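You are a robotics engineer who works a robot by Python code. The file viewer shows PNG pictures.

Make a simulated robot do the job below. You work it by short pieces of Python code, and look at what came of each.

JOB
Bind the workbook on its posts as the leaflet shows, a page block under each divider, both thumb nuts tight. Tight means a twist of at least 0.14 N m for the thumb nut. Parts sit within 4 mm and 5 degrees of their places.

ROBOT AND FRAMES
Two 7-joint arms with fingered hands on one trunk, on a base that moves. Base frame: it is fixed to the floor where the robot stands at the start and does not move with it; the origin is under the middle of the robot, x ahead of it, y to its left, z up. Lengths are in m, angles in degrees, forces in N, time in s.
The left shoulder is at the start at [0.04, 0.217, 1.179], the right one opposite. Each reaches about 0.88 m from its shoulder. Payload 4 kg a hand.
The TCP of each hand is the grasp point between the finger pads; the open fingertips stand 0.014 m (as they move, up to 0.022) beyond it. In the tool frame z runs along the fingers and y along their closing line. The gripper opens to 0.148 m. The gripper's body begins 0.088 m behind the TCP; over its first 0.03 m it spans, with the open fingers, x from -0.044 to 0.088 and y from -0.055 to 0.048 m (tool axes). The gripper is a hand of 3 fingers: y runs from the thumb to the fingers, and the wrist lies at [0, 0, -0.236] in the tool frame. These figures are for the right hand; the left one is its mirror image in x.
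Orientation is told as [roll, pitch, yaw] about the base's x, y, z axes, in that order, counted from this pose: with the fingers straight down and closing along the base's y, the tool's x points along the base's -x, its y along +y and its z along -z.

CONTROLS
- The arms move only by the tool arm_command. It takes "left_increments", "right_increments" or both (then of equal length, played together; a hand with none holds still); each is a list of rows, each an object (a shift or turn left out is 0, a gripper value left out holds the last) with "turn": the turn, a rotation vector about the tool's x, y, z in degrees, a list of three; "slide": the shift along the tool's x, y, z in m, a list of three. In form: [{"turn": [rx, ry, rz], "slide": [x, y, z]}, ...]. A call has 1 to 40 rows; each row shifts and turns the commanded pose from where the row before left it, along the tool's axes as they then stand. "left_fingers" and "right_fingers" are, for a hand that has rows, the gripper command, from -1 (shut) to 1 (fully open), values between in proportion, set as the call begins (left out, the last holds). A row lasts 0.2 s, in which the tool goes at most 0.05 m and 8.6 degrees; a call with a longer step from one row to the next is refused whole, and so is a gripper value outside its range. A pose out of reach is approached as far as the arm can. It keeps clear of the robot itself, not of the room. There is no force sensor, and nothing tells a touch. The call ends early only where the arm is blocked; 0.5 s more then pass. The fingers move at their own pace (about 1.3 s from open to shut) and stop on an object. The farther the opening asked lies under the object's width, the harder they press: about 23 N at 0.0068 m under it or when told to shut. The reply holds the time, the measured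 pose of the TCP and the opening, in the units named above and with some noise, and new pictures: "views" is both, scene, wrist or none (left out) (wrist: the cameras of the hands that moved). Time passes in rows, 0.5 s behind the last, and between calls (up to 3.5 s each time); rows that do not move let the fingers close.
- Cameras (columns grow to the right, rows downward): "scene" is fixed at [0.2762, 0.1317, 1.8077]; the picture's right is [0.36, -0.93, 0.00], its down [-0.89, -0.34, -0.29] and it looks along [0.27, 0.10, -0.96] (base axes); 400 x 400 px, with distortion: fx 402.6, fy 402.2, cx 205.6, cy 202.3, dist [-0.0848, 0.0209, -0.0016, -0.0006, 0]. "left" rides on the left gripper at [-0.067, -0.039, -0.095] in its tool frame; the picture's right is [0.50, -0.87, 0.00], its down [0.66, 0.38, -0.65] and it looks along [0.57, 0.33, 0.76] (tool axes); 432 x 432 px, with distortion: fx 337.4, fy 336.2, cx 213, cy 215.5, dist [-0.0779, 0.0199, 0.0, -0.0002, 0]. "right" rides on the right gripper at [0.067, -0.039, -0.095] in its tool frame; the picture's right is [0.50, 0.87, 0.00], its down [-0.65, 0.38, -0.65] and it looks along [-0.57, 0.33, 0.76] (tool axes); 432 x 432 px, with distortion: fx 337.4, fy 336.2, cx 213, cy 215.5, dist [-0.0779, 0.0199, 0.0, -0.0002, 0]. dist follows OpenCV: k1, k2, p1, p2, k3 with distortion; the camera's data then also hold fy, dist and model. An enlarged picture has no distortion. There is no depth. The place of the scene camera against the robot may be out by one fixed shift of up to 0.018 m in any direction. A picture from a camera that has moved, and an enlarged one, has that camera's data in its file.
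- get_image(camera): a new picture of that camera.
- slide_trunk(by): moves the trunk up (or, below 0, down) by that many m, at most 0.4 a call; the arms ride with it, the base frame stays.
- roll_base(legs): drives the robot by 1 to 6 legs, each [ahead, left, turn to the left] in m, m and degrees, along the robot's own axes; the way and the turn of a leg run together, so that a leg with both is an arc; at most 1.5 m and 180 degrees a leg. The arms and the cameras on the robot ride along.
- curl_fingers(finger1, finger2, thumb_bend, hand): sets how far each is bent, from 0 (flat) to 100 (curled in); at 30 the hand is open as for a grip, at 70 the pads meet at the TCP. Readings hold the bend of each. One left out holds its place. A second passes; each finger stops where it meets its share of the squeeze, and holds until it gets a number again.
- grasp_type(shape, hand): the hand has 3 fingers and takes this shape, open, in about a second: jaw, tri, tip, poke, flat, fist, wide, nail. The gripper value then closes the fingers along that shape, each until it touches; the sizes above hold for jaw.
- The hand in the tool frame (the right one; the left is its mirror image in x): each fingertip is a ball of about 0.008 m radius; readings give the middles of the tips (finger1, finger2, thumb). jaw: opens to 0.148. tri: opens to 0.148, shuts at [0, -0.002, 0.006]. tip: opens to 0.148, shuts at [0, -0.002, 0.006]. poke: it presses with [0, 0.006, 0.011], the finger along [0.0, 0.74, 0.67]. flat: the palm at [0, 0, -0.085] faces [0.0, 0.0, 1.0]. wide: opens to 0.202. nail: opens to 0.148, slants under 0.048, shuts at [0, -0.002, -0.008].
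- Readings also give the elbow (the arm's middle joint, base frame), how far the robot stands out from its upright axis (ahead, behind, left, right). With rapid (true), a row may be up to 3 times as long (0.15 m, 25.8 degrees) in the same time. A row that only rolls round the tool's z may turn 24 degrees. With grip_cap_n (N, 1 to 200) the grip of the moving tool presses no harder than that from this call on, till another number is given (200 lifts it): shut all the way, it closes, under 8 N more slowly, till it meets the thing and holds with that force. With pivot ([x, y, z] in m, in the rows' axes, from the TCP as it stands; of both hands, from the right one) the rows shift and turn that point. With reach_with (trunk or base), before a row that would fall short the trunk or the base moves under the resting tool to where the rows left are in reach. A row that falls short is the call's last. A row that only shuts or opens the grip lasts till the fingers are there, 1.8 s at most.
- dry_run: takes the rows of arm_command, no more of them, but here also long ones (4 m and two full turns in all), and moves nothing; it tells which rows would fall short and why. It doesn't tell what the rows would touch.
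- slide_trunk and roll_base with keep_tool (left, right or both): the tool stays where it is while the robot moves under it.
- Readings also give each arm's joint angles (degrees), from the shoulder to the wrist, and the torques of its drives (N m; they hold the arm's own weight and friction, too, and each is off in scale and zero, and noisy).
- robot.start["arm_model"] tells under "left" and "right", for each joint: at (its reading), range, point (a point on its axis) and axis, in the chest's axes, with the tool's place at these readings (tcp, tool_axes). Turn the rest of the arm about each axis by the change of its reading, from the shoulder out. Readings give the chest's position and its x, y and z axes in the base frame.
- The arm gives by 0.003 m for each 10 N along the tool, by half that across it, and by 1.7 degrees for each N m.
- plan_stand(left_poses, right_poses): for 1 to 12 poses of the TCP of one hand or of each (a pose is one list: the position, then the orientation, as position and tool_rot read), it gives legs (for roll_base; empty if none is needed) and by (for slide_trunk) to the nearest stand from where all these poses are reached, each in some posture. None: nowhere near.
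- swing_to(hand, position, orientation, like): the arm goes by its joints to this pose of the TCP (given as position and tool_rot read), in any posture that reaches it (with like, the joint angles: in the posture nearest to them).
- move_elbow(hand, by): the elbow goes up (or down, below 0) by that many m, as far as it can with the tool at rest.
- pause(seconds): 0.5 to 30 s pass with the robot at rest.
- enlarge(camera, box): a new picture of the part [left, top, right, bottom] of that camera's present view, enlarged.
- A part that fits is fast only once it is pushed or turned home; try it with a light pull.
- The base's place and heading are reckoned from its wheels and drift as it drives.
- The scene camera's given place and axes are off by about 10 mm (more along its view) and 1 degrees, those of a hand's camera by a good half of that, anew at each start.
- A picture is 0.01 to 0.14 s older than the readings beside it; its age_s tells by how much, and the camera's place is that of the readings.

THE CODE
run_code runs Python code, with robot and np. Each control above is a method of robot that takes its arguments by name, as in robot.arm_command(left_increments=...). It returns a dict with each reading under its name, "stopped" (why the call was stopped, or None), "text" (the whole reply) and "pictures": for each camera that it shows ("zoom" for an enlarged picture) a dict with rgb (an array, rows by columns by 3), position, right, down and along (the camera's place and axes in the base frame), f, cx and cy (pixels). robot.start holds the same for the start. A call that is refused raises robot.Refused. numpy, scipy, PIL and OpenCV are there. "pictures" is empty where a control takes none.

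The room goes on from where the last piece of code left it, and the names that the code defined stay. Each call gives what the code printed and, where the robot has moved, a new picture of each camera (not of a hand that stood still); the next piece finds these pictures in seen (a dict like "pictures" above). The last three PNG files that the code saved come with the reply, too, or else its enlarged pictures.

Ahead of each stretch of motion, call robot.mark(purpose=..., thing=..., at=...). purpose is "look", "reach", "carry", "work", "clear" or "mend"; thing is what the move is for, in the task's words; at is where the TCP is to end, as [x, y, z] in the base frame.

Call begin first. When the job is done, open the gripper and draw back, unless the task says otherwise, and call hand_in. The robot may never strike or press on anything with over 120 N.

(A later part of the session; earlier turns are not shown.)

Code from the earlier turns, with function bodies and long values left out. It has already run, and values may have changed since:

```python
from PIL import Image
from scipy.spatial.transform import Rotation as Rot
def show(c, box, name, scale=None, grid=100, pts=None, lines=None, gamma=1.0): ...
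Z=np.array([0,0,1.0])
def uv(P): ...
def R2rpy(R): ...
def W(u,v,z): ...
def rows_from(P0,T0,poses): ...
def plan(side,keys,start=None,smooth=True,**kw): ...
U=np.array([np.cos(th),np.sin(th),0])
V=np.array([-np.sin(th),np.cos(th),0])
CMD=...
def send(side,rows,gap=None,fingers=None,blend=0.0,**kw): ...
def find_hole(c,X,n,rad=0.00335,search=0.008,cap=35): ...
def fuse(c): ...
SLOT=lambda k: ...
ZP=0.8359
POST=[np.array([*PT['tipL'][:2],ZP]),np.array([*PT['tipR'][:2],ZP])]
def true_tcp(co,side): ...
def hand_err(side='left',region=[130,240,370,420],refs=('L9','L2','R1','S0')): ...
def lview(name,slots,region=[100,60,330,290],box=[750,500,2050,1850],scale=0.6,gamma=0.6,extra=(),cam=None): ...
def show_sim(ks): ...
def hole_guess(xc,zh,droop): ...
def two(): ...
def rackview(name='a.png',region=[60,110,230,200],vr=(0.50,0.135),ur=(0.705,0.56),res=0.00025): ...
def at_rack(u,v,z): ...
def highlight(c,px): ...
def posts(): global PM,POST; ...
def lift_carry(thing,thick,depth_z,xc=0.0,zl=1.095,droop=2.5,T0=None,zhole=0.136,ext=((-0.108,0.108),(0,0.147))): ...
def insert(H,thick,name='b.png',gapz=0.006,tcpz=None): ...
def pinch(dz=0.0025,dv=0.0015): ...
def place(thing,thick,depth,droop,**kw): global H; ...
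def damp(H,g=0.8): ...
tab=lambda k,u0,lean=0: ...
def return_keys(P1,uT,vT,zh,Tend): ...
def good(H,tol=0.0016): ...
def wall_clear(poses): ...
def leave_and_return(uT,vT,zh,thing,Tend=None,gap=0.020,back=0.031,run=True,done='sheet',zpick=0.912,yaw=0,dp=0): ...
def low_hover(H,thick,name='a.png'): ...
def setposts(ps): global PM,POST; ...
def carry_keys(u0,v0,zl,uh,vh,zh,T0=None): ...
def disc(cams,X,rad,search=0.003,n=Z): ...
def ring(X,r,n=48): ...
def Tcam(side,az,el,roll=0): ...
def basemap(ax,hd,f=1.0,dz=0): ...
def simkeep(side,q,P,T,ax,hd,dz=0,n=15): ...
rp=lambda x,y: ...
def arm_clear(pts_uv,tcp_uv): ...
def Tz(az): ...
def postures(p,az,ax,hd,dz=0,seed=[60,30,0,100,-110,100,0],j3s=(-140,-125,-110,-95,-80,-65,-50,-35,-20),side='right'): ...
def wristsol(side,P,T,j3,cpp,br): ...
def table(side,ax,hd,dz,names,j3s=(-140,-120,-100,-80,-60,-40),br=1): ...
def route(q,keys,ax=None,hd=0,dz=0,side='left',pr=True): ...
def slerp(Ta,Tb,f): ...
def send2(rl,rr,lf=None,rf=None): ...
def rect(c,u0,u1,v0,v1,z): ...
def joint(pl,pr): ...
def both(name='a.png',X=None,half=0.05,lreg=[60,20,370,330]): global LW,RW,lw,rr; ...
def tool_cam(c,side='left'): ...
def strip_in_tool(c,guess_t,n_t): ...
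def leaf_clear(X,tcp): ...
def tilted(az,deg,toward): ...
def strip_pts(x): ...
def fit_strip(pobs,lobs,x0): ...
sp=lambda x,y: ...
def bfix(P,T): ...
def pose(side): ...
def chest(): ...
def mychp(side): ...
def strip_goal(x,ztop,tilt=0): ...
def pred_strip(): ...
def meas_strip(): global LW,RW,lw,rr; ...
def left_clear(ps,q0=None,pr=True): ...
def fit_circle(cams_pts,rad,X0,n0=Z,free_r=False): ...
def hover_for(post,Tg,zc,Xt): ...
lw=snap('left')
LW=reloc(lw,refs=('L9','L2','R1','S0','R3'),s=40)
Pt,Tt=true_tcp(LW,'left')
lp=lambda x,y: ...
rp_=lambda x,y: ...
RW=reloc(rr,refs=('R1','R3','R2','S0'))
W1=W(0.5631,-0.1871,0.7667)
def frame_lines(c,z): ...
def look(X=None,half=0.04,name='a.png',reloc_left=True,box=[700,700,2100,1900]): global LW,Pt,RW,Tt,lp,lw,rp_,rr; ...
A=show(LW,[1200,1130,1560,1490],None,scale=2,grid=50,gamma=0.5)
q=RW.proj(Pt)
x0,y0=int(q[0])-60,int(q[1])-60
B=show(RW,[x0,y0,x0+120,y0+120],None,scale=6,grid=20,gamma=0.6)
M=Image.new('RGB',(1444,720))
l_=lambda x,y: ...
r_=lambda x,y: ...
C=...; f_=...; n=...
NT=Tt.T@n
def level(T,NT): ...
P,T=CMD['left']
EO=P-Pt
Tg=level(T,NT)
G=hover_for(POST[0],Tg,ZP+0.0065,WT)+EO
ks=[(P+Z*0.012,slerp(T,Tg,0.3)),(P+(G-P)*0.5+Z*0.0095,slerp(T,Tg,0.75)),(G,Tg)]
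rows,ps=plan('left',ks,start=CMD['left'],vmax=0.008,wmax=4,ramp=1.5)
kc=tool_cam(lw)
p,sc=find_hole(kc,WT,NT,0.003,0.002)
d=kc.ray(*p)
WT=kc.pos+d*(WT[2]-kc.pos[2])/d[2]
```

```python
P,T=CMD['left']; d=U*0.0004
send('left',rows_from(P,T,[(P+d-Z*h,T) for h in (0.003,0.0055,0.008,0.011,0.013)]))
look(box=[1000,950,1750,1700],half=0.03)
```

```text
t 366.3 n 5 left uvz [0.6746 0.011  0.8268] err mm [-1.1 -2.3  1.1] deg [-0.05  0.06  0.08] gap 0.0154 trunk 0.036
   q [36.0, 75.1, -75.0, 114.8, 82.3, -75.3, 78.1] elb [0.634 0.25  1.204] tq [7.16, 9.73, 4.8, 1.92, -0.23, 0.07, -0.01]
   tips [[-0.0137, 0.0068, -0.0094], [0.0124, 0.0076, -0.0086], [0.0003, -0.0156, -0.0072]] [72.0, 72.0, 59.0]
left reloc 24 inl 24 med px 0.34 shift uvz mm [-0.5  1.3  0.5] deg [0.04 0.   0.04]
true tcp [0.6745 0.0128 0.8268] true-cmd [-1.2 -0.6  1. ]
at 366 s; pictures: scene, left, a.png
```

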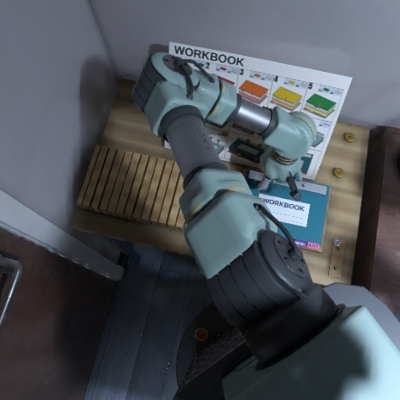

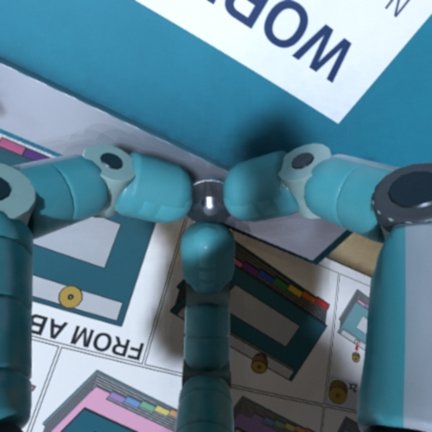

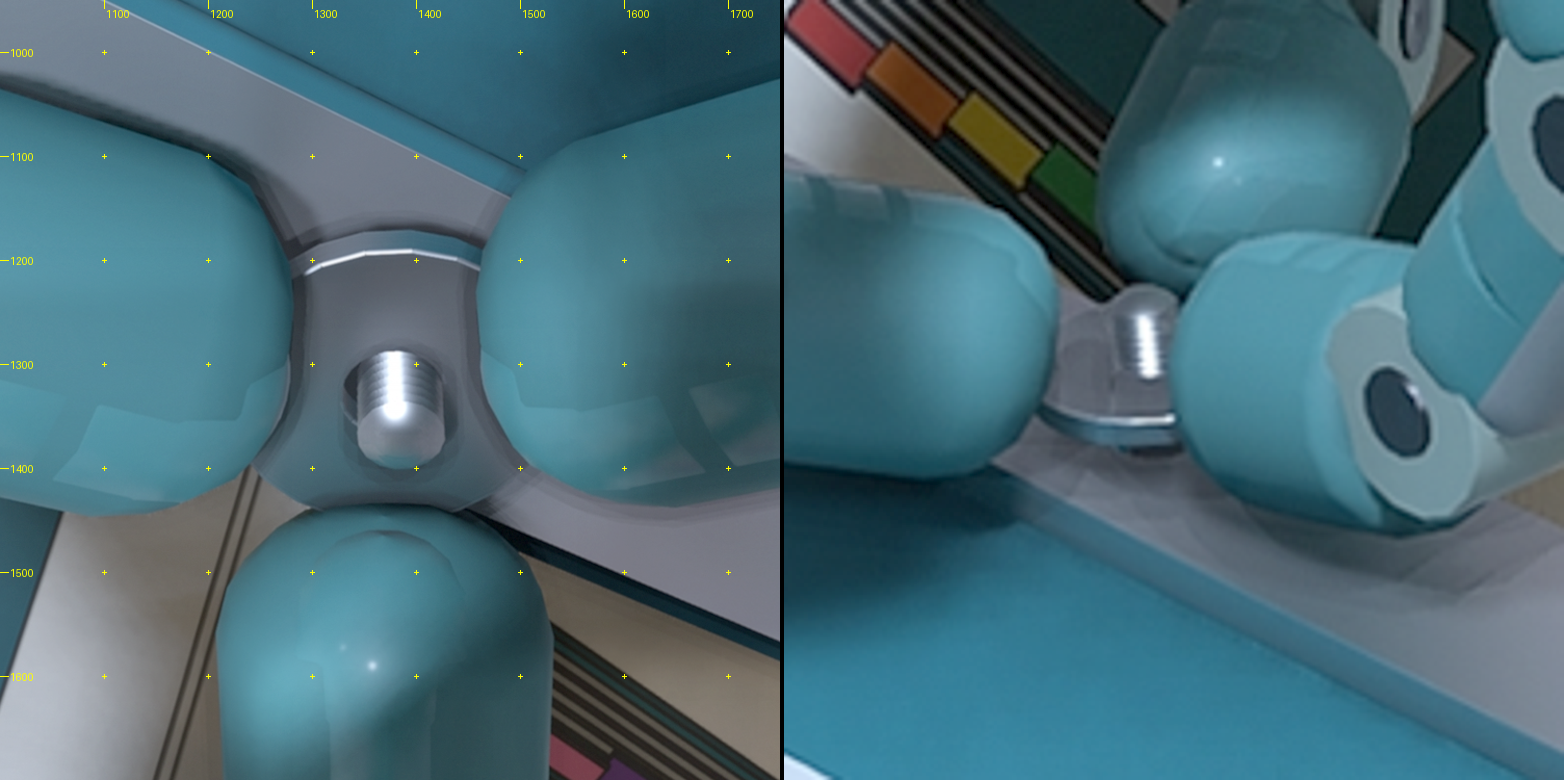

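```python
P,T=CMD['left']
robot.mark(purpose='clear',thing='washer',at=(P+Z*0.022).tolist())
send('left',rows_from(P,T,[(P+Z*h,T) for h in (0.0,0.004,0.013,0.022)]),gap=0.0265)
look(X=POST[0]-Z*0.005,half=0.04,box=[700,600,2100,2000])
P,T=CMD['left']; T4=Tz(-37); EO=W(0.0014,0.001,-0.0005)
ks=[(W(0.655,-0.03,0.858),slerp(T,T4,0.3)),(W(0.585,-0.175,0.852),T4),(W(0.567,-0.192,0.812),T4),(W(0.5634,-0.1878,0.772)+EO,T4)]
r2,p2=plan('left',ks,start=CMD['left'],ramp=3,vmax=0.035)
print(len(r2),robot.dry_run(left_increments=r2)['text'].split('\n')[0]); left_clear(p2); print(np.array([uv(p) for p,_ in p2]).round(3))
```

```text
t 368.3 n 4 left uvz [0.6735 0.0127 0.8477] err mm [-2.2 -0.7 -0. ] deg [-0.05  0.06  0.08] gap 0.0255 trunk 0.036
   q [37.7, 76.9, -74.2, 117.9, 84.8, -78.0, 79.5] elb [0.634 0.26  1.219] tq [7.99, 10.15, 4.58, 2.11, 0.14, -0.07, -0.01]
   tips [[-0.0176, 0.0103, -0.0083], [0.0182, 0.0094, -0.0083], [0.0002, -0.0207, -0.008]] [68.0, 68.0, 56.0]
left reloc 37 inl 37 med px 0.47 shift uvz mm [ 0.2 -1.   0.6] deg [ 0.01 -0.07  0.01]
true tcp [0.6735 0.0124 0.8482] true-cmd [-2.1 -0.9  0.5]
12 every row is in reach
  leaf 0.082 cam-leaf 0.172 lamp 0.069 right hand 0.070 wall 0.184 j4 109.0 122.0 end q [ 40.  41. -80. 109.  76. -96. 103.]
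[[ 0.673  0.009  0.849]
 [ 0.666 -0.006  0.854]
 [ 0.655 -0.031  0.858]
 [ 0.641 -0.061  0.858]
 [ 0.628 -0.092  0.857]
 [ 0.614 -0.123  0.856]
 [ 0.6   -0.153  0.855]
 [ 0.581 -0.179  0.849]
 [ 0.569 -0.191  0.821]
 [ 0.565 -0.191  0.793]
 [ 0.565 -0.188  0.777]
 [ 0.565 -0.187  0.772]]
at 368 s; pictures: scene, left, a.png
```

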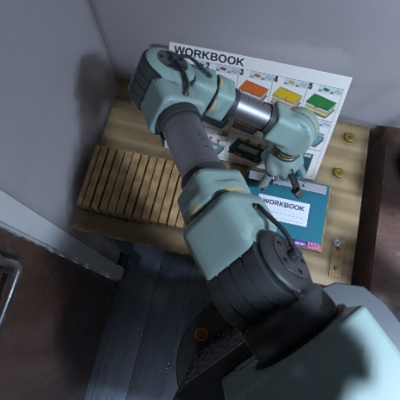

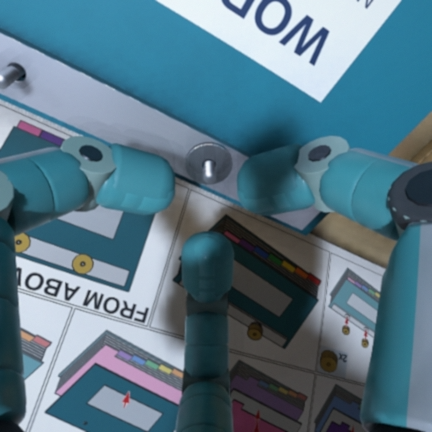

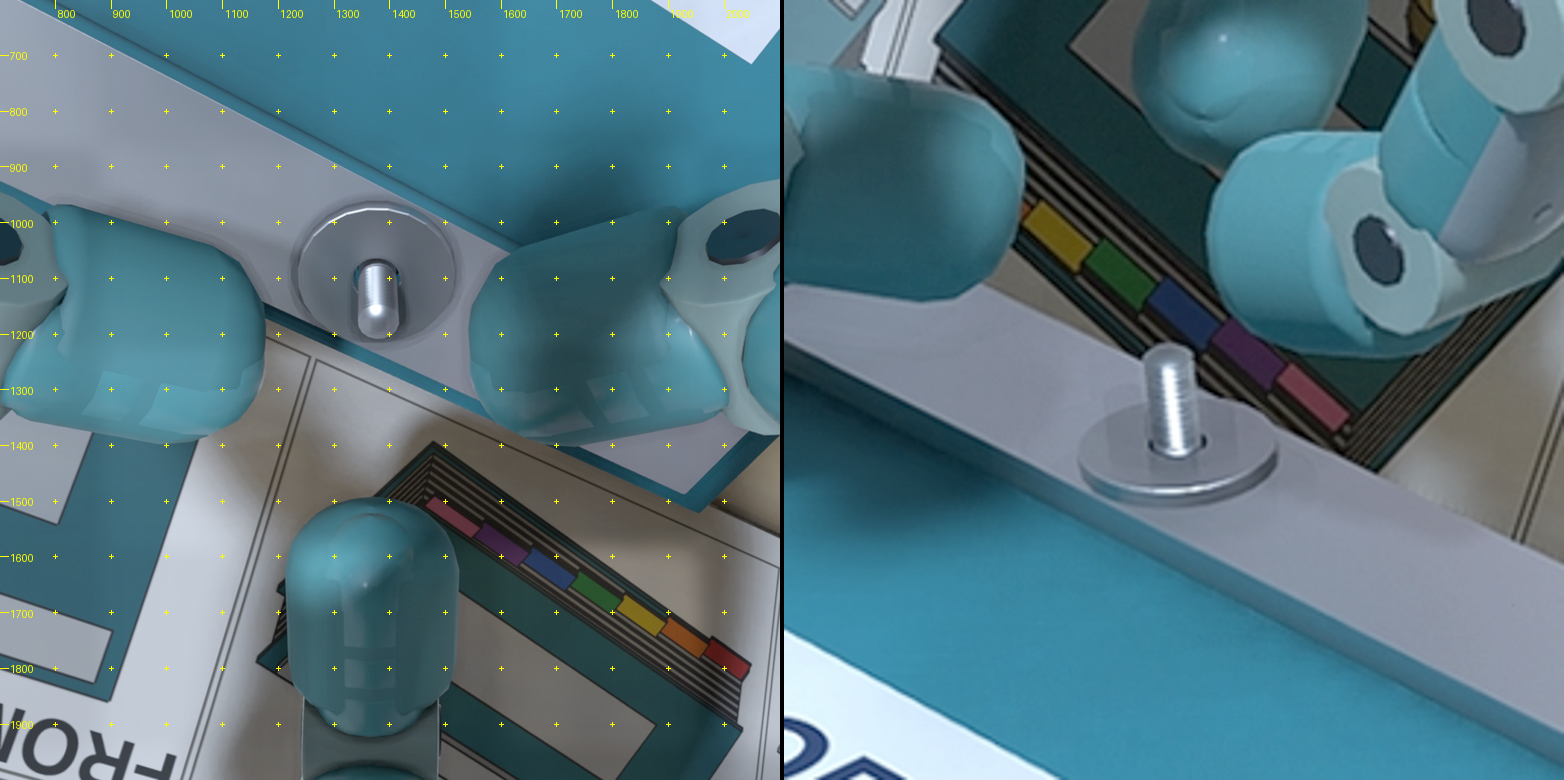

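```python
robot.mark(purpose='reach',thing='washer',at=W(0.5631,-0.1871,0.764).tolist())
send('left',r2)
look(X=W1,half=0.05,reloc_left=False,box=[500,600,2300,2100])
p,sc=find_hole(LW,W1,Z,0.003,0.004); print(p,sc,uv(LW.onz(*p,0.7667)))
p,sc=find_hole(LW,W1,Z,0.010,0.004); print(p,sc,uv(LW.onz(*p,0.7667)))
```

```text
t 371.4 n 12 left uvz [ 0.5638 -0.186   0.7718] err mm [-1.   0.8  0.3] deg [ 0.06  0.08 -0.2 ] gap 0.0255 trunk 0.036
   q [41.3, 41.2, -82.0, 109.9, 75.9, -95.2, 103.9] elb [0.638 0.077 1.079] tq [11.38, 4.19, 4.37, 4.0, -0.01, 0.09, 0.05]
   tips [[-0.0176, 0.0103, -0.0083], [0.0182, 0.0094, -0.0083], [0.0002, -0.0207, -0.008]] [68.0, 68.0, 56.0]
true tcp [ 0.5633 -0.1863  0.772 ] true-cmd [-1.5  0.5  0.5]
[1368.193  1252.4776] 0.37120607 [ 0.5628 -0.1865  0.7667]
[1367.0364 1249.2137] 0.24804866 [ 0.5626 -0.1867  0.7667]
at 371 s; pictures: scene, left, a.png
```

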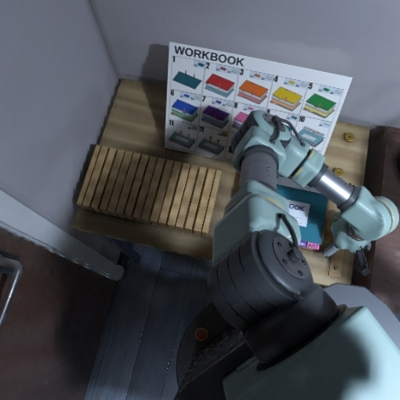

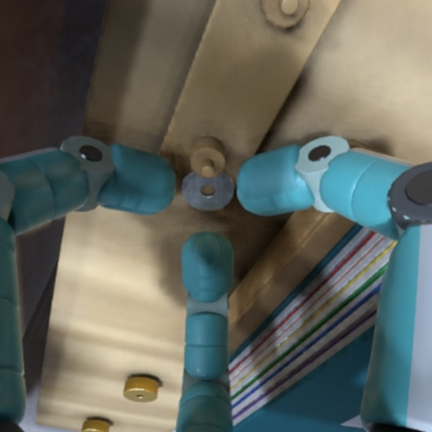

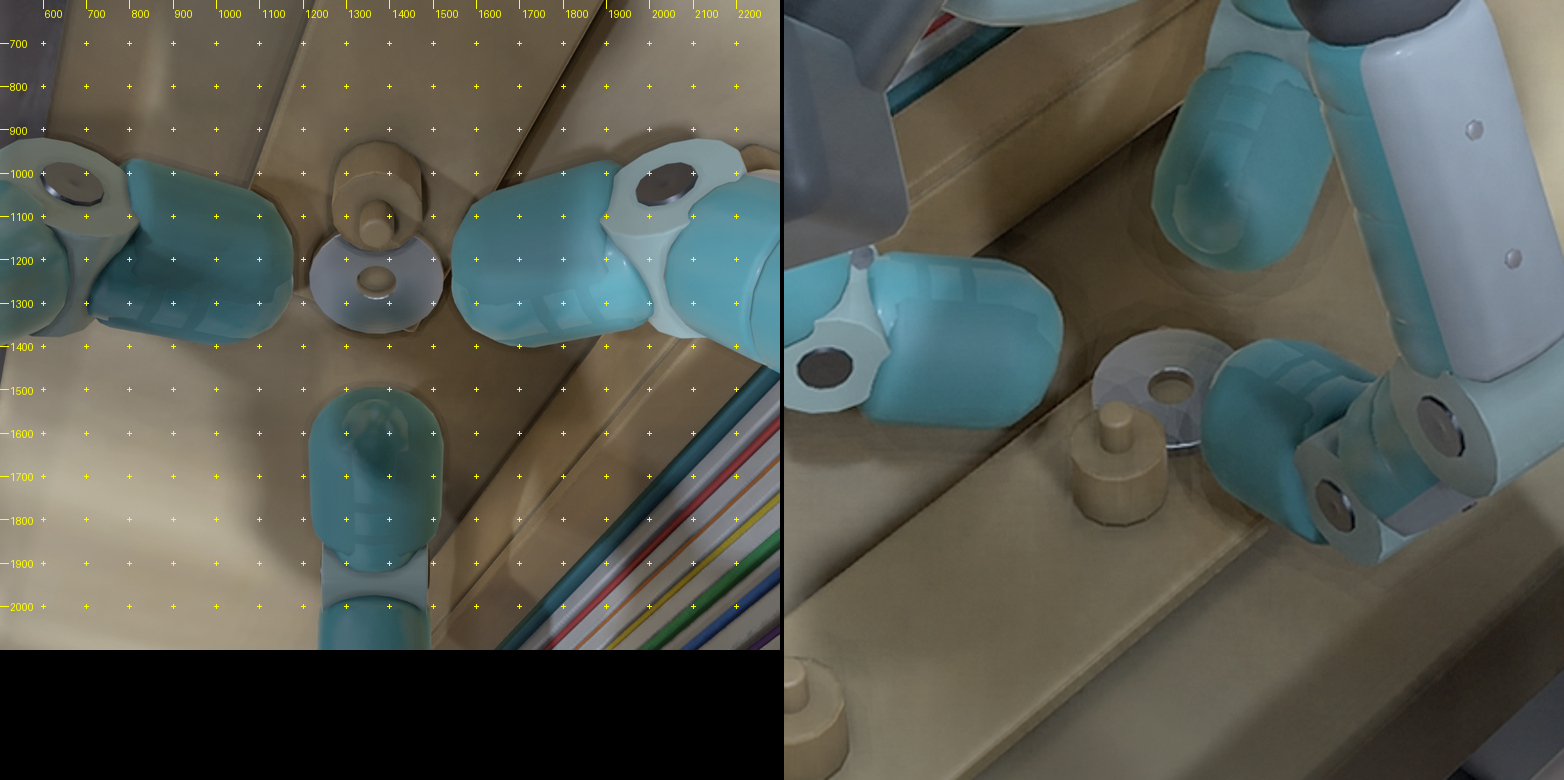

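```python
P,T=CMD['left']
Pg=P-Z*0.0088-U*0.0003
robot.mark(purpose='reach',thing='washer',at=Pg.tolist())
send('left',rows_from(P,T,[(P+(Pg-P)*f,T) for f in (0.3,0.62,0.87,1.0)]))
look(W1,half=0.035,reloc_left=False,box=[900,850,1850,1800])
```

```text
t 372.4 n 4 left uvz [ 0.5612 -0.1865  0.7634] err mm [-3.3  0.3  0.7] deg [ 0.06  0.08 -0.2 ] gap 0.0255 trunk 0.036
   q [40.4, 40.7, -82.0, 108.4, 74.6, -94.0, 102.7] elb [0.637 0.074 1.077] tq [11.22, 3.54, 4.01, 3.42, -0.12, 0.11, -0.08]
   tips [[-0.0176, 0.0103, -0.0083], [0.0182, 0.0094, -0.0083], [0.0002, -0.0207, -0.008]] [68.0, 68.0, 56.0]
true tcp [ 0.562  -0.1865  0.7632] true-cmd [-2.5  0.3  0.5]
at 372 s; pictures: scene, left, a.png
```

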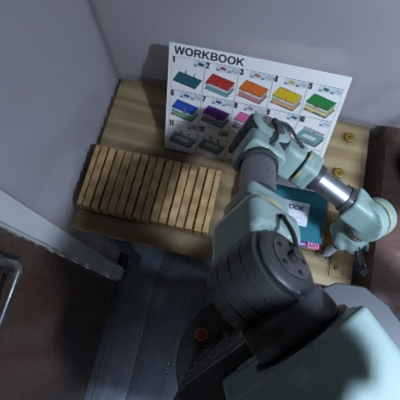

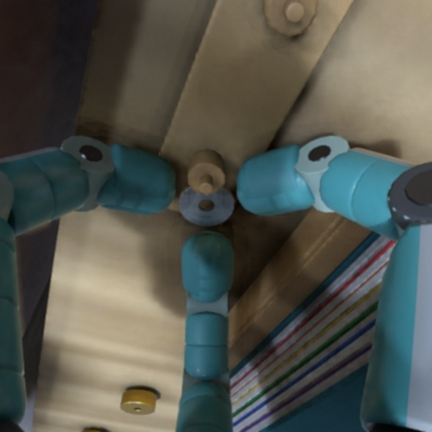

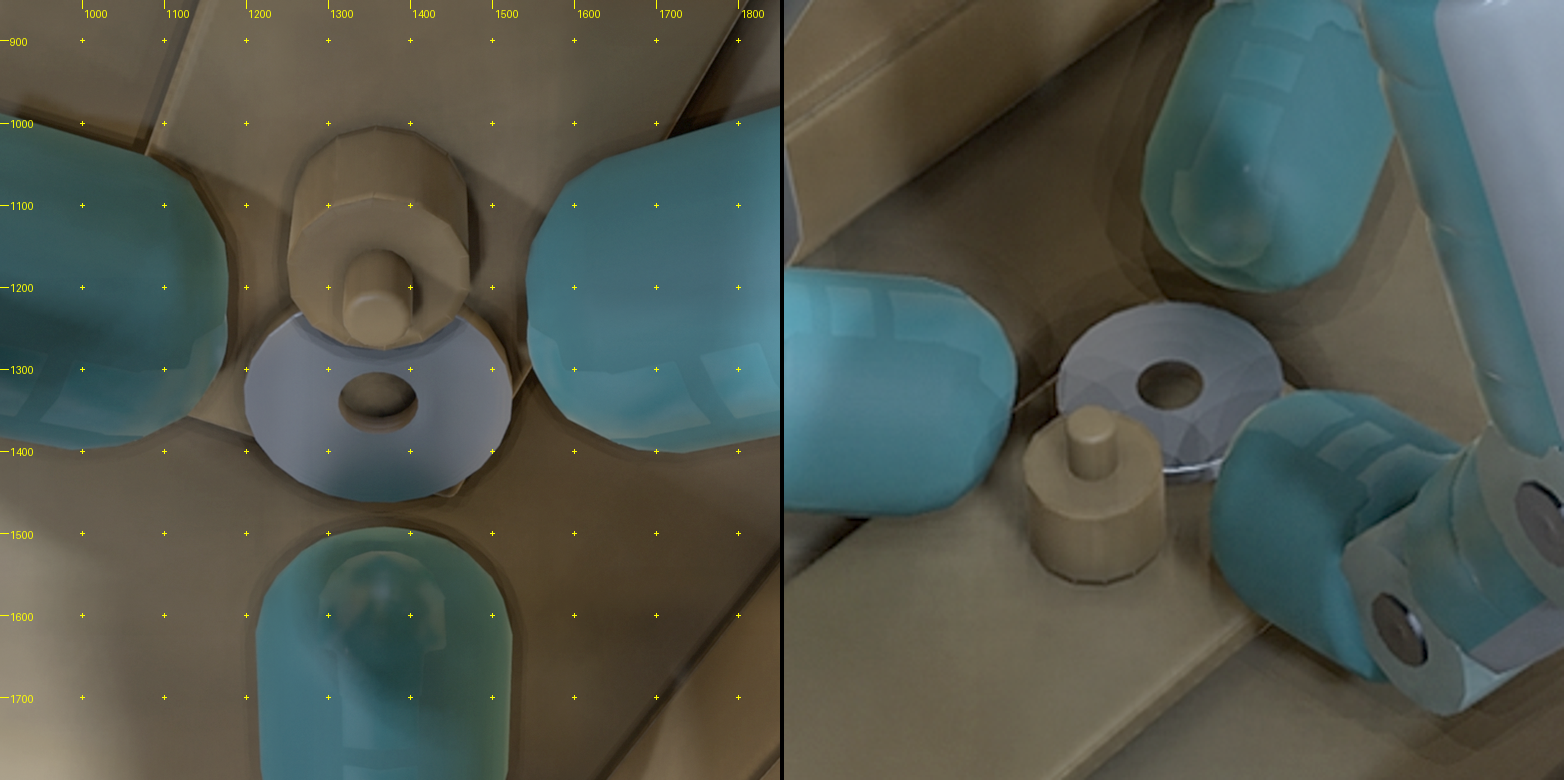

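```python
P,T=CMD['left']
send('left',rows_from(P,T,[(P-Z*0.0001,T)]*4),gap=0.007,grip_cap_n=5)
look(W1,half=0.035,reloc_left=False,box=[900,850,1850,1800])
```

```text
t 374.1 n 4 left uvz [ 0.5637 -0.1865  0.7626] err mm [-0.8  0.3 -0. ] deg [ 0.06  0.08 -0.2 ] gap 0.014 trunk 0.036
   q [40.4, 40.7, -81.9, 108.2, 74.6, -93.8, 102.5] elb [0.637 0.074 1.077] tq [11.17, 4.46, 3.83, 3.96, 0.0, 0.01, 0.02]
   tips [[-0.013, 0.0069, -0.0075], [0.0126, 0.0069, -0.0077], [-0.0002, -0.0145, -0.0081]] [72.0, 72.0, 59.0]
true tcp [ 0.5638 -0.1863  0.7629] true-cmd [-0.7  0.5  0.3]
at 374 s; pictures: scene, left, a.png
```

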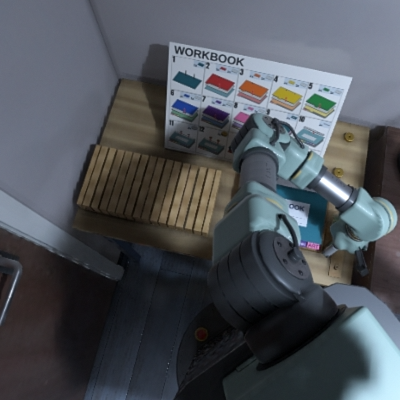

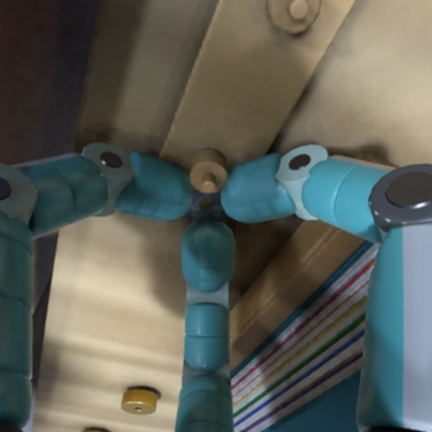

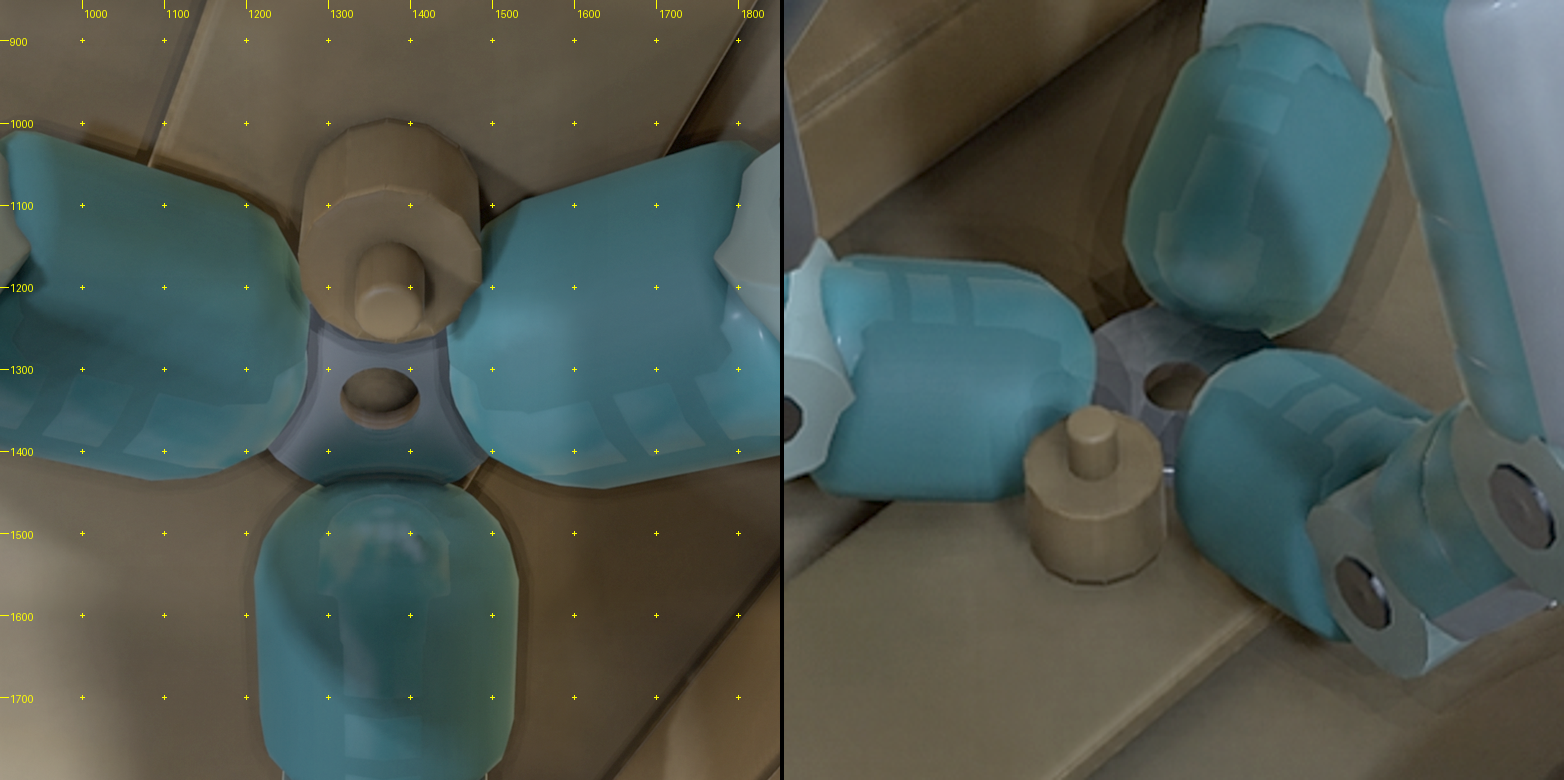

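```python
P,T=CMD['left']
aw=np.cos(np.radians(21))*U+np.sin(np.radians(21))*V
robot.mark(purpose='carry',thing='washer',at=[float(POST[1][0]),float(POST[1][1]),0.83])
send('left',rows_from(P,T,[(P+Z*0.002+aw*0.0002,T),(P+Z*0.005+aw*0.0005,T),(P+Z*0.010+aw*0.0008,T)]))
look(W1+Z*0.008,half=0.035,reloc_left=False,box=[900,850,1850,1800])
```

```text
t 375.3 n 3 left uvz [ 0.5648 -0.1859  0.7712] err mm [-0.5  0.6 -1.4] deg [ 0.06  0.08 -0.2 ] gap 0.014 trunk 0.036
   q [41.2, 41.3, -81.9, 109.6, 75.8, -94.9, 103.4] elb [0.636 0.078 1.08 ] tq [12.35, 3.31, 4.37, 3.68, 0.1, -0.02, 0.03]
   tips [[-0.013, 0.0069, -0.0075], [0.0126, 0.0069, -0.0077], [-0.0002, -0.0145, -0.0081]] [72.0, 72.0, 59.0]
true tcp [ 0.5647 -0.1861  0.7719] true-cmd [-0.5  0.4 -0.7]
at 375 s; pictures: scene, left, a.png
```

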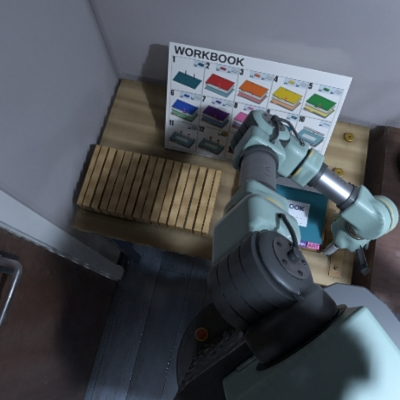

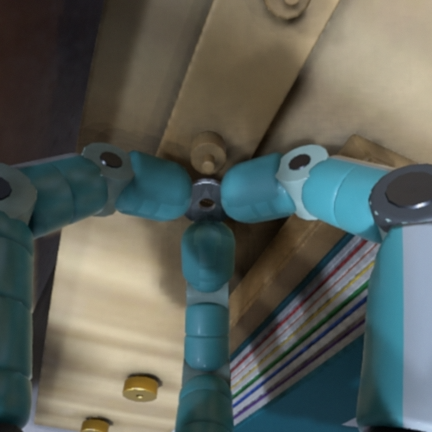

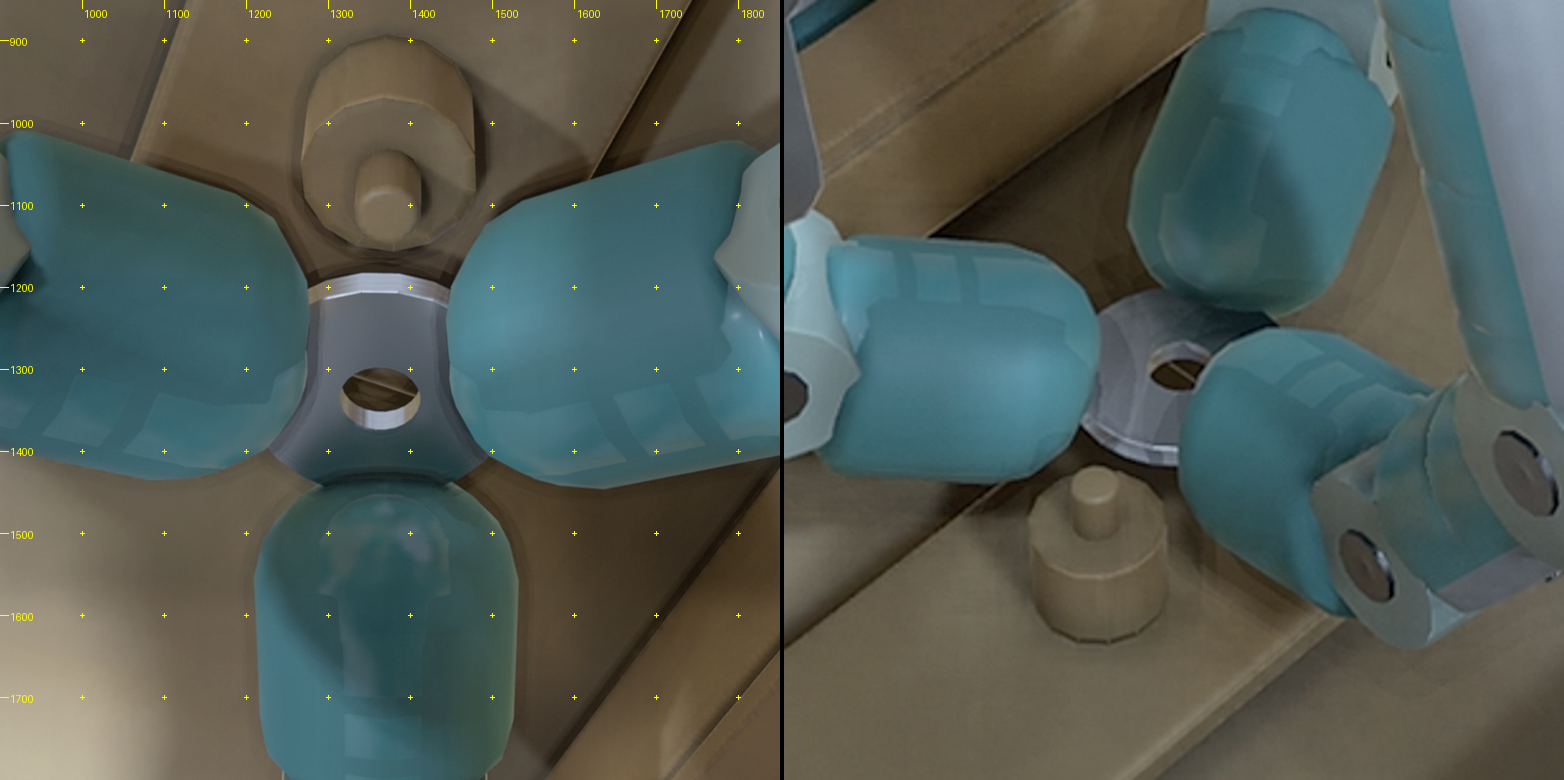

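```python
tc=tool_cam(lw)
q,s=find_hole(tc,WT,NT,0.003,0.003); print(q,s,tc.proj(WT))
# right cam hole + rim points
ptsR=[rp_(*p) for p in [(1148,370),(1152,357),(1165,345),(1181,341),(1200,346),(1157,387),(1172,394)]]
rimR=[rp_(*p) for p in [(1083,418),(1100,432),(1122,443),(1150,449),(1175,450),(1100,316),(1120,299),(1145,290),(1277,325)]]
ptsL=[lp(*p) for p in [(341,398),(350,377),(380,367),(410,377),(420,399),(408,421),(380,429),(352,421)]]
rimL=[lp(*p) for p in [(310,303),(340,295),(385,291),(420,295),(447,303),(268,447),(290,468),(470,476),(490,458)]]
C,n,res=fit_circle([(LW,ptsL,0.003),(LW,rimL,0.01),(RW,ptsR,0.003),(RW,rimR,0.01)],None,Pt+Tt@WT)
print(uv(C),uv(n),np.round(res,2)); print('tool',Tt.T@(C-Pt),Tt.T@n)
d=tc.ray(*q); 
for zz in (-0.0025,-0.003,-0.0035,-0.004): print(tc.pos+d*(zz-tc.pos[2])/d[2])
```

```text
[1362.6024 1335.4602] 0.44133082 [1372.3262 1333.2873]
[ 0.5649 -0.1863  0.7746] [ 0.0145 -0.0306  0.9994] [-0.08  0.16  0.28  0.29 -0.   -0.26 -0.36 -0.13  0.11 -0.01  0.07  0.21  0.35 -0.16 -0.2  -0.11 -0.15 -0.31 -0.14  0.3   0.56  0.51 -0.29 -0.16  0.03 -0.07
 -0.19 -0.48 -0.67 -0.36  0.16  0.25  0.36]
tool [-0.      0.0002 -0.0028] [-0.0155  0.0275 -0.9995]
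[-0.0001  0.0002 -0.0025]
[-0.0005 -0.0001 -0.003 ]
[-0.0008 -0.0003 -0.0035]
[-0.0012 -0.0005 -0.004 ]
at 375 s; pictures: none, as the robot has not moved
```

```python
WT=np.array([-0.0003,0.0001,-0.0028]); NT=np.array([0,0,-1.0])
P,T=CMD['left']; Tg=Tz(-37)
Ph=hover_for(POST[1],Tg,ZP+0.0065,WT)+EO
keys=[(P+Z*0.03-V*0.001,T),(P+Z*0.072-V*0.002,T),(W(0.60,-0.15,0.858),Tg),(Ph+Z*0.012-U*0.012-V*0.012,Tg),(Ph,Tg)]
rows,ps=plan('left',keys,start=CMD['left'],vmax=0.022,ramp=3)
left_clear(ps); print(len(rows)); print(np.array([uv(p) for p,_ in ps]).round(4))
robot.mark(purpose='carry',thing='washer',at=Ph.tolist())
send('left',rows)
look(box=[1000,950,1750,1700],half=0.03)
```

```text
leaf 0.078 cam-leaf 0.172 lamp 0.063 right hand 0.072 wall 0.188 j4 110.0 122.0 end q [ 43.  66. -75. 114.  86. -86.  81.]
15
[[ 0.5652 -0.1866  0.776 ]
 [ 0.5652 -0.187   0.7861]
 [ 0.5652 -0.1875  0.8031]
 [ 0.5652 -0.1881  0.8234]
 [ 0.5652 -0.1885  0.8437]
 [ 0.5763 -0.1764  0.8533]
 [ 0.5897 -0.1615  0.8569]
 [ 0.6032 -0.1464  0.858 ]
 [ 0.6164 -0.131   0.8576]
 [ 0.6294 -0.1155  0.8566]
 [ 0.6425 -0.1     0.855 ]
 [ 0.6559 -0.0849  0.8526]
 [ 0.6669 -0.0732  0.848 ]
 [ 0.6724 -0.0678  0.8413]
 [ 0.6742 -0.0661  0.8391]]
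t 378.7 n 15 left uvz [ 0.6748 -0.067   0.8393] err mm [ 0.6 -0.9  0.2] deg [-0.02  0.14 -0.2 ] gap 0.014 trunk 0.036
   q [43.5, 65.7, -75.8, 114.4, 85.5, -85.6, 80.8] elb [0.657 0.199 1.178] tq [9.3, 8.03, 5.28, 2.39, -0.14, 0.08, -0.03]
   tips [[-0.013, 0.0069, -0.0075], [0.0126, 0.0069, -0.0077], [-0.0002, -0.0145, -0.0081]] [72.0, 72.0, 59.0]
left reloc 22 inl 21 med px 0.44 shift uvz mm [-0.5  0.1  0.4] deg [ 0.11 -0.01  0.1 ]
true tcp [ 0.674  -0.0665  0.8398] true-cmd [-0.2 -0.4  0.7]
at 379 s; pictures: scene, left, a.png
```

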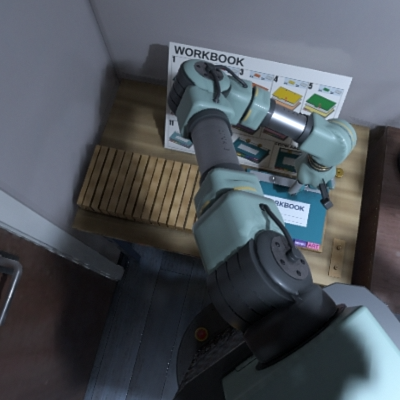

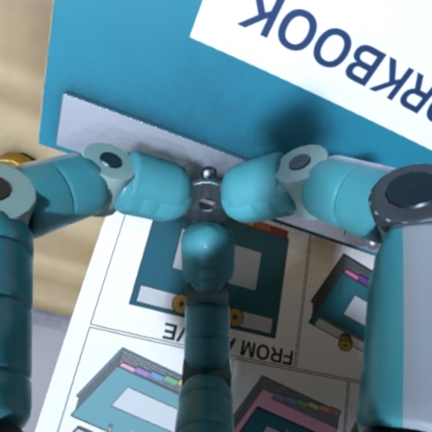

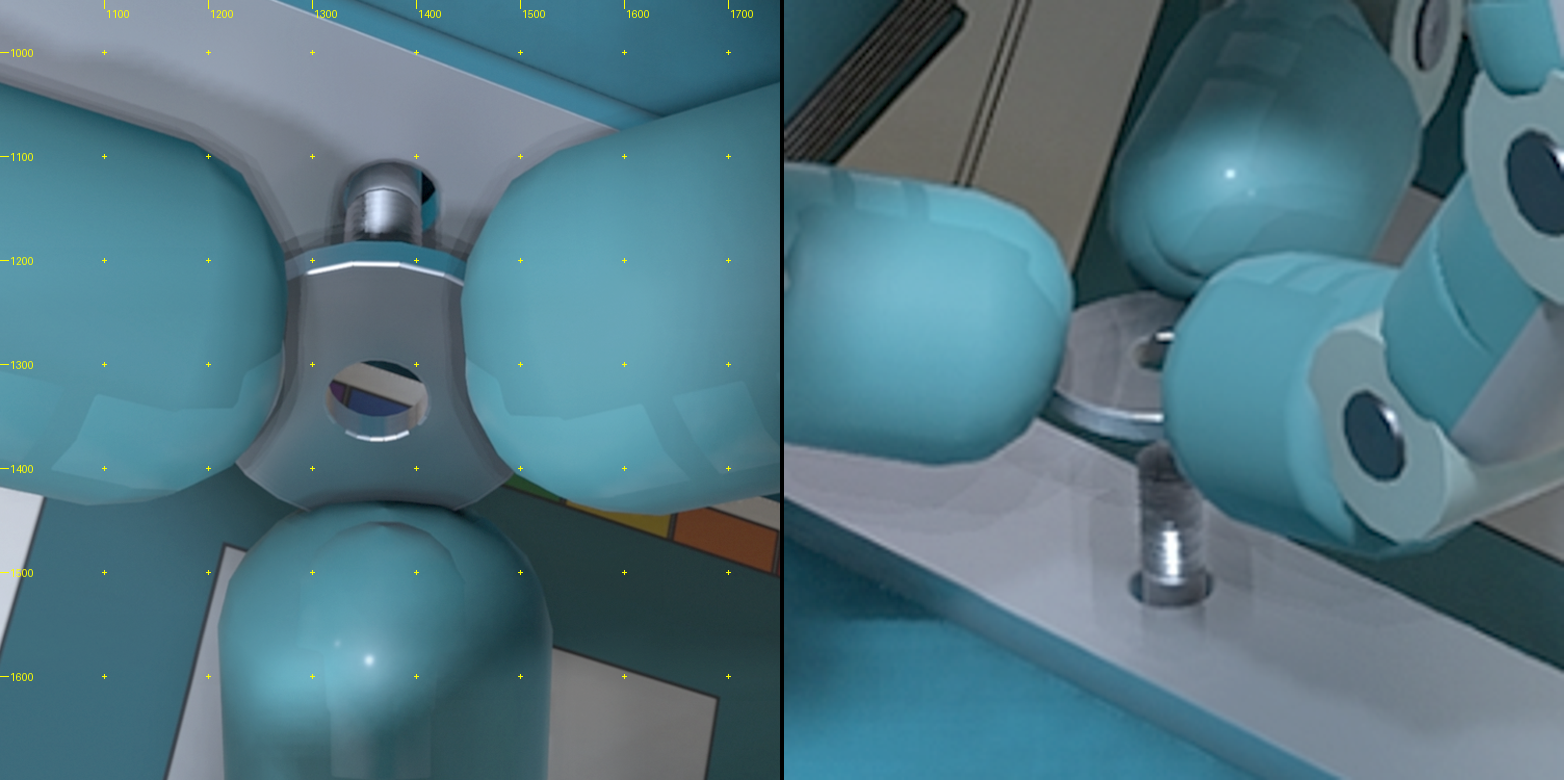

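```python
q,s=find_hole(tool_cam(lw),WT,NT,0.003,0.002); print(q,s)
Cw=Pt+Tt@WT; print('washer',uv(Cw),'post',uv(POST[1]), 'diff',(uv(Cw-POST[1])*1e3).round(2))
# post axis from the two views
def onz(c,p,z): d=c.ray(*p); return c.pos+d*(z-c.pos[2])/d[2]
def plane(c,p1,p2):
    n=np.cross(c.ray(*p1),c.ray(*p2)); n/=np.linalg.norm(n); return n,n@c.pos
def vplane(c,p):
    n=np.cross(c.ray(*p),Z); n/=np.linalg.norm(n); return n,n@c.pos
def vx(pL,pR):
    a,da=vplane(LW,pL); b,db=vplane(RW,pR); return np.append(np.linalg.solve(np.array([a[:2],b[:2]]),[da,db]),0.83)
Xp=vx(lp(383,235),rp_(1171,540)); print('post axis',uv(Xp))
rimR=[rp_(*p) for p in [(1056,388),(1075,402),(1105,413),(1135,418),(1160,419),(1076,307),(1110,296),(1142,291),(1133,352),(1140,337)]]
ptsL=[lp(*p) for p in [(325,401),(336,374),(378,360),(419,375),(430,402),(412,431),(378,441),(345,433)]]
rimL=[lp(*p) for p in [(308,274),(350,264),(398,264),(443,274),(237,464),(270,496),(485,494),(512,471)]]
C,n,res=fit_circle([(LW,ptsL,0.003),(LW,rimL,0.01),(RW,rimR[:-2],0.01),(RW,rimR[-2:],0.003)],None,Cw)
print(uv(C),uv(n),np.round(res,2)); print('C-Xp',(uv(C-Xp)*1e3).round(2),'C-POST',(uv(C-POST[1])*1e3).round(2))
```

```text
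[1363.151  1336.2344] 0.37764558
washer [ 0.6739 -0.0668  0.8426] post [ 0.6727 -0.0674  0.8359] diff [1.21 0.56 6.68]
post axis [ 0.6727 -0.0672  0.83  ]
[ 0.6737 -0.0669  0.8428] [ 0.0135 -0.0189  0.9997] [ 0.04  0.08  0.09  0.2   0.11  0.    0.01  0.1  -0.2  -0.12 -0.07 -0.03 -0.14  0.04 -0.42 -0.43 -0.12  0.1   0.15  0.06 -0.06  0.13  0.03 -0.06 -0.29  0.35]
C-Xp [ 0.98  0.33 12.8 ] C-POST [1.01 0.5  6.9 ]
at 379 s; pictures: none, as the robot has not moved
```

```python
P,T=CMD['left']; d=-U*0.0010-V*0.0004
send('left',rows_from(P,T,[(P+d*0.7-Z*0.0015,T),(P+d-Z*0.0035,T)]))
look(box=[1000,950,1750,1700],half=0.03)
Cw=Pt+Tt@WT; print('diff',(uv(Cw-POST[1])*1e3).round(2))
```

```text
t 380.1 n 2 left uvz [ 0.6731 -0.0692  0.8349] err mm [-0.1 -2.7 -0.7] deg [ 0.06  0.08 -0.2 ] gap 0.014 trunk 0.036
   q [43.1, 65.3, -75.9, 114.1, 84.8, -85.3, 81.1] elb [0.651 0.199 1.176] tq [10.43, 7.31, 5.18, 2.7, 0.01, -0.05, 0.07]
   tips [[-0.013, 0.0069, -0.0075], [0.0126, 0.0069, -0.0077], [-0.0002, -0.0145, -0.0081]] [72.0, 72.0, 59.0]
left reloc 22 inl 21 med px 0.4 shift uvz mm [-0.8  0.6  0.4] deg [0.05 0.   0.13]
true tcp [ 0.6725 -0.0672  0.8358] true-cmd [-0.7 -0.7  0.2]
diff [-0.3  -0.15  2.71]
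at 380 s; pictures: scene, left, a.png
```

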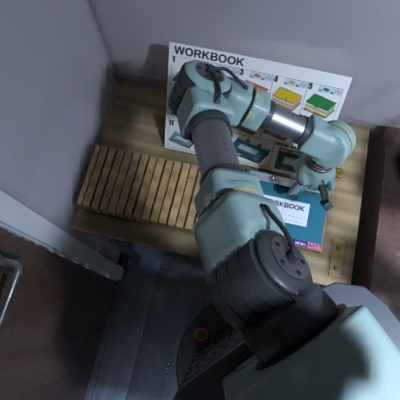

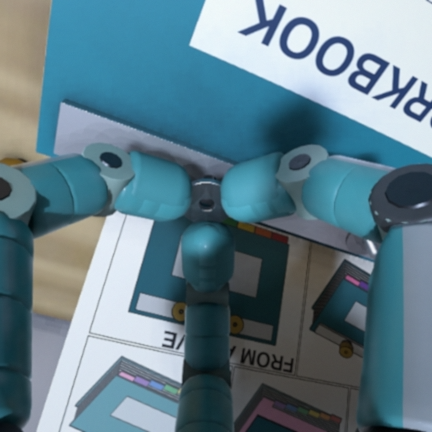

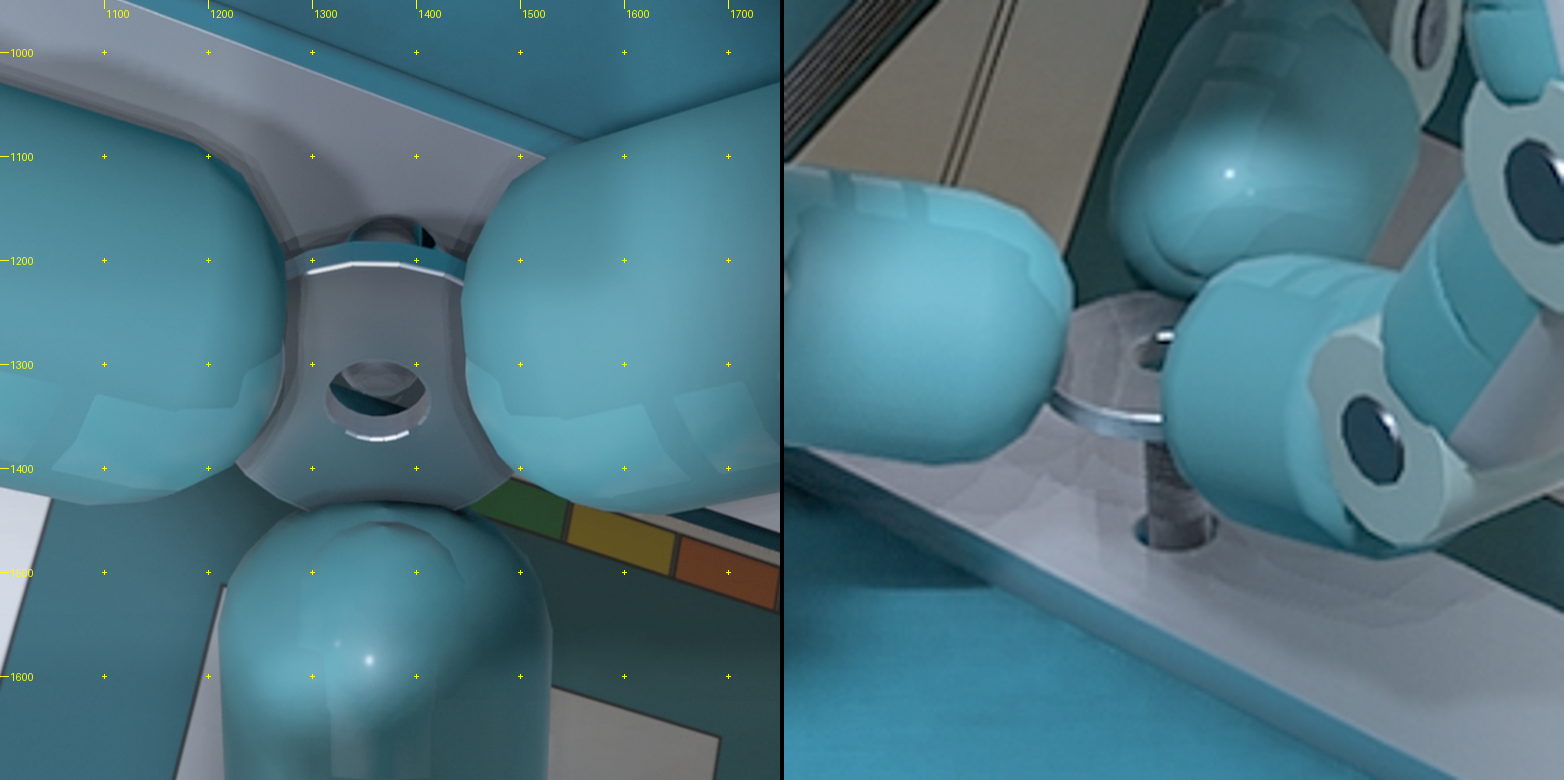

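```python
P,T=CMD['left']
send('left',rows_from(P,T,[(P+U*0.0002*min(1,k/4)-Z*k*0.001,T) for k in (2,4.5,7.5,10,11)]))
look(box=[1000,950,1750,1700],half=0.03)
Cw=Pt+Tt@WT; print('diff',(uv(Cw-POST[1])*1e3).round(2))
```

```text
t 381.5 n 5 left uvz [ 0.6738 -0.0676  0.8266] err mm [ 0.4 -1.2  2. ] deg [ 0.06  0.08 -0.2 ] gap 0.0141 trunk 0.036
   q [42.2, 64.5, -76.0, 112.7, 83.6, -84.2, 80.3] elb [0.651 0.194 1.171] tq [9.48, 6.56, 5.12, 2.95, 0.19, 0.45, -0.02]
   tips [[-0.013, 0.0069, -0.0075], [0.0126, 0.0069, -0.0077], [-0.0002, -0.0145, -0.0081]] [72.0, 72.0, 59.0]
left reloc 16 inl 15 med px 0.47 shift uvz mm [-0.5 -0.9 -0.3] deg [ 0.09 -0.12  0.18]
true tcp [ 0.673  -0.0676  0.8255] true-cmd [-0.4 -1.1  0.9]
diff [ 0.19 -0.53 -7.56]
at 382 s; pictures: scene, left, a.png
```

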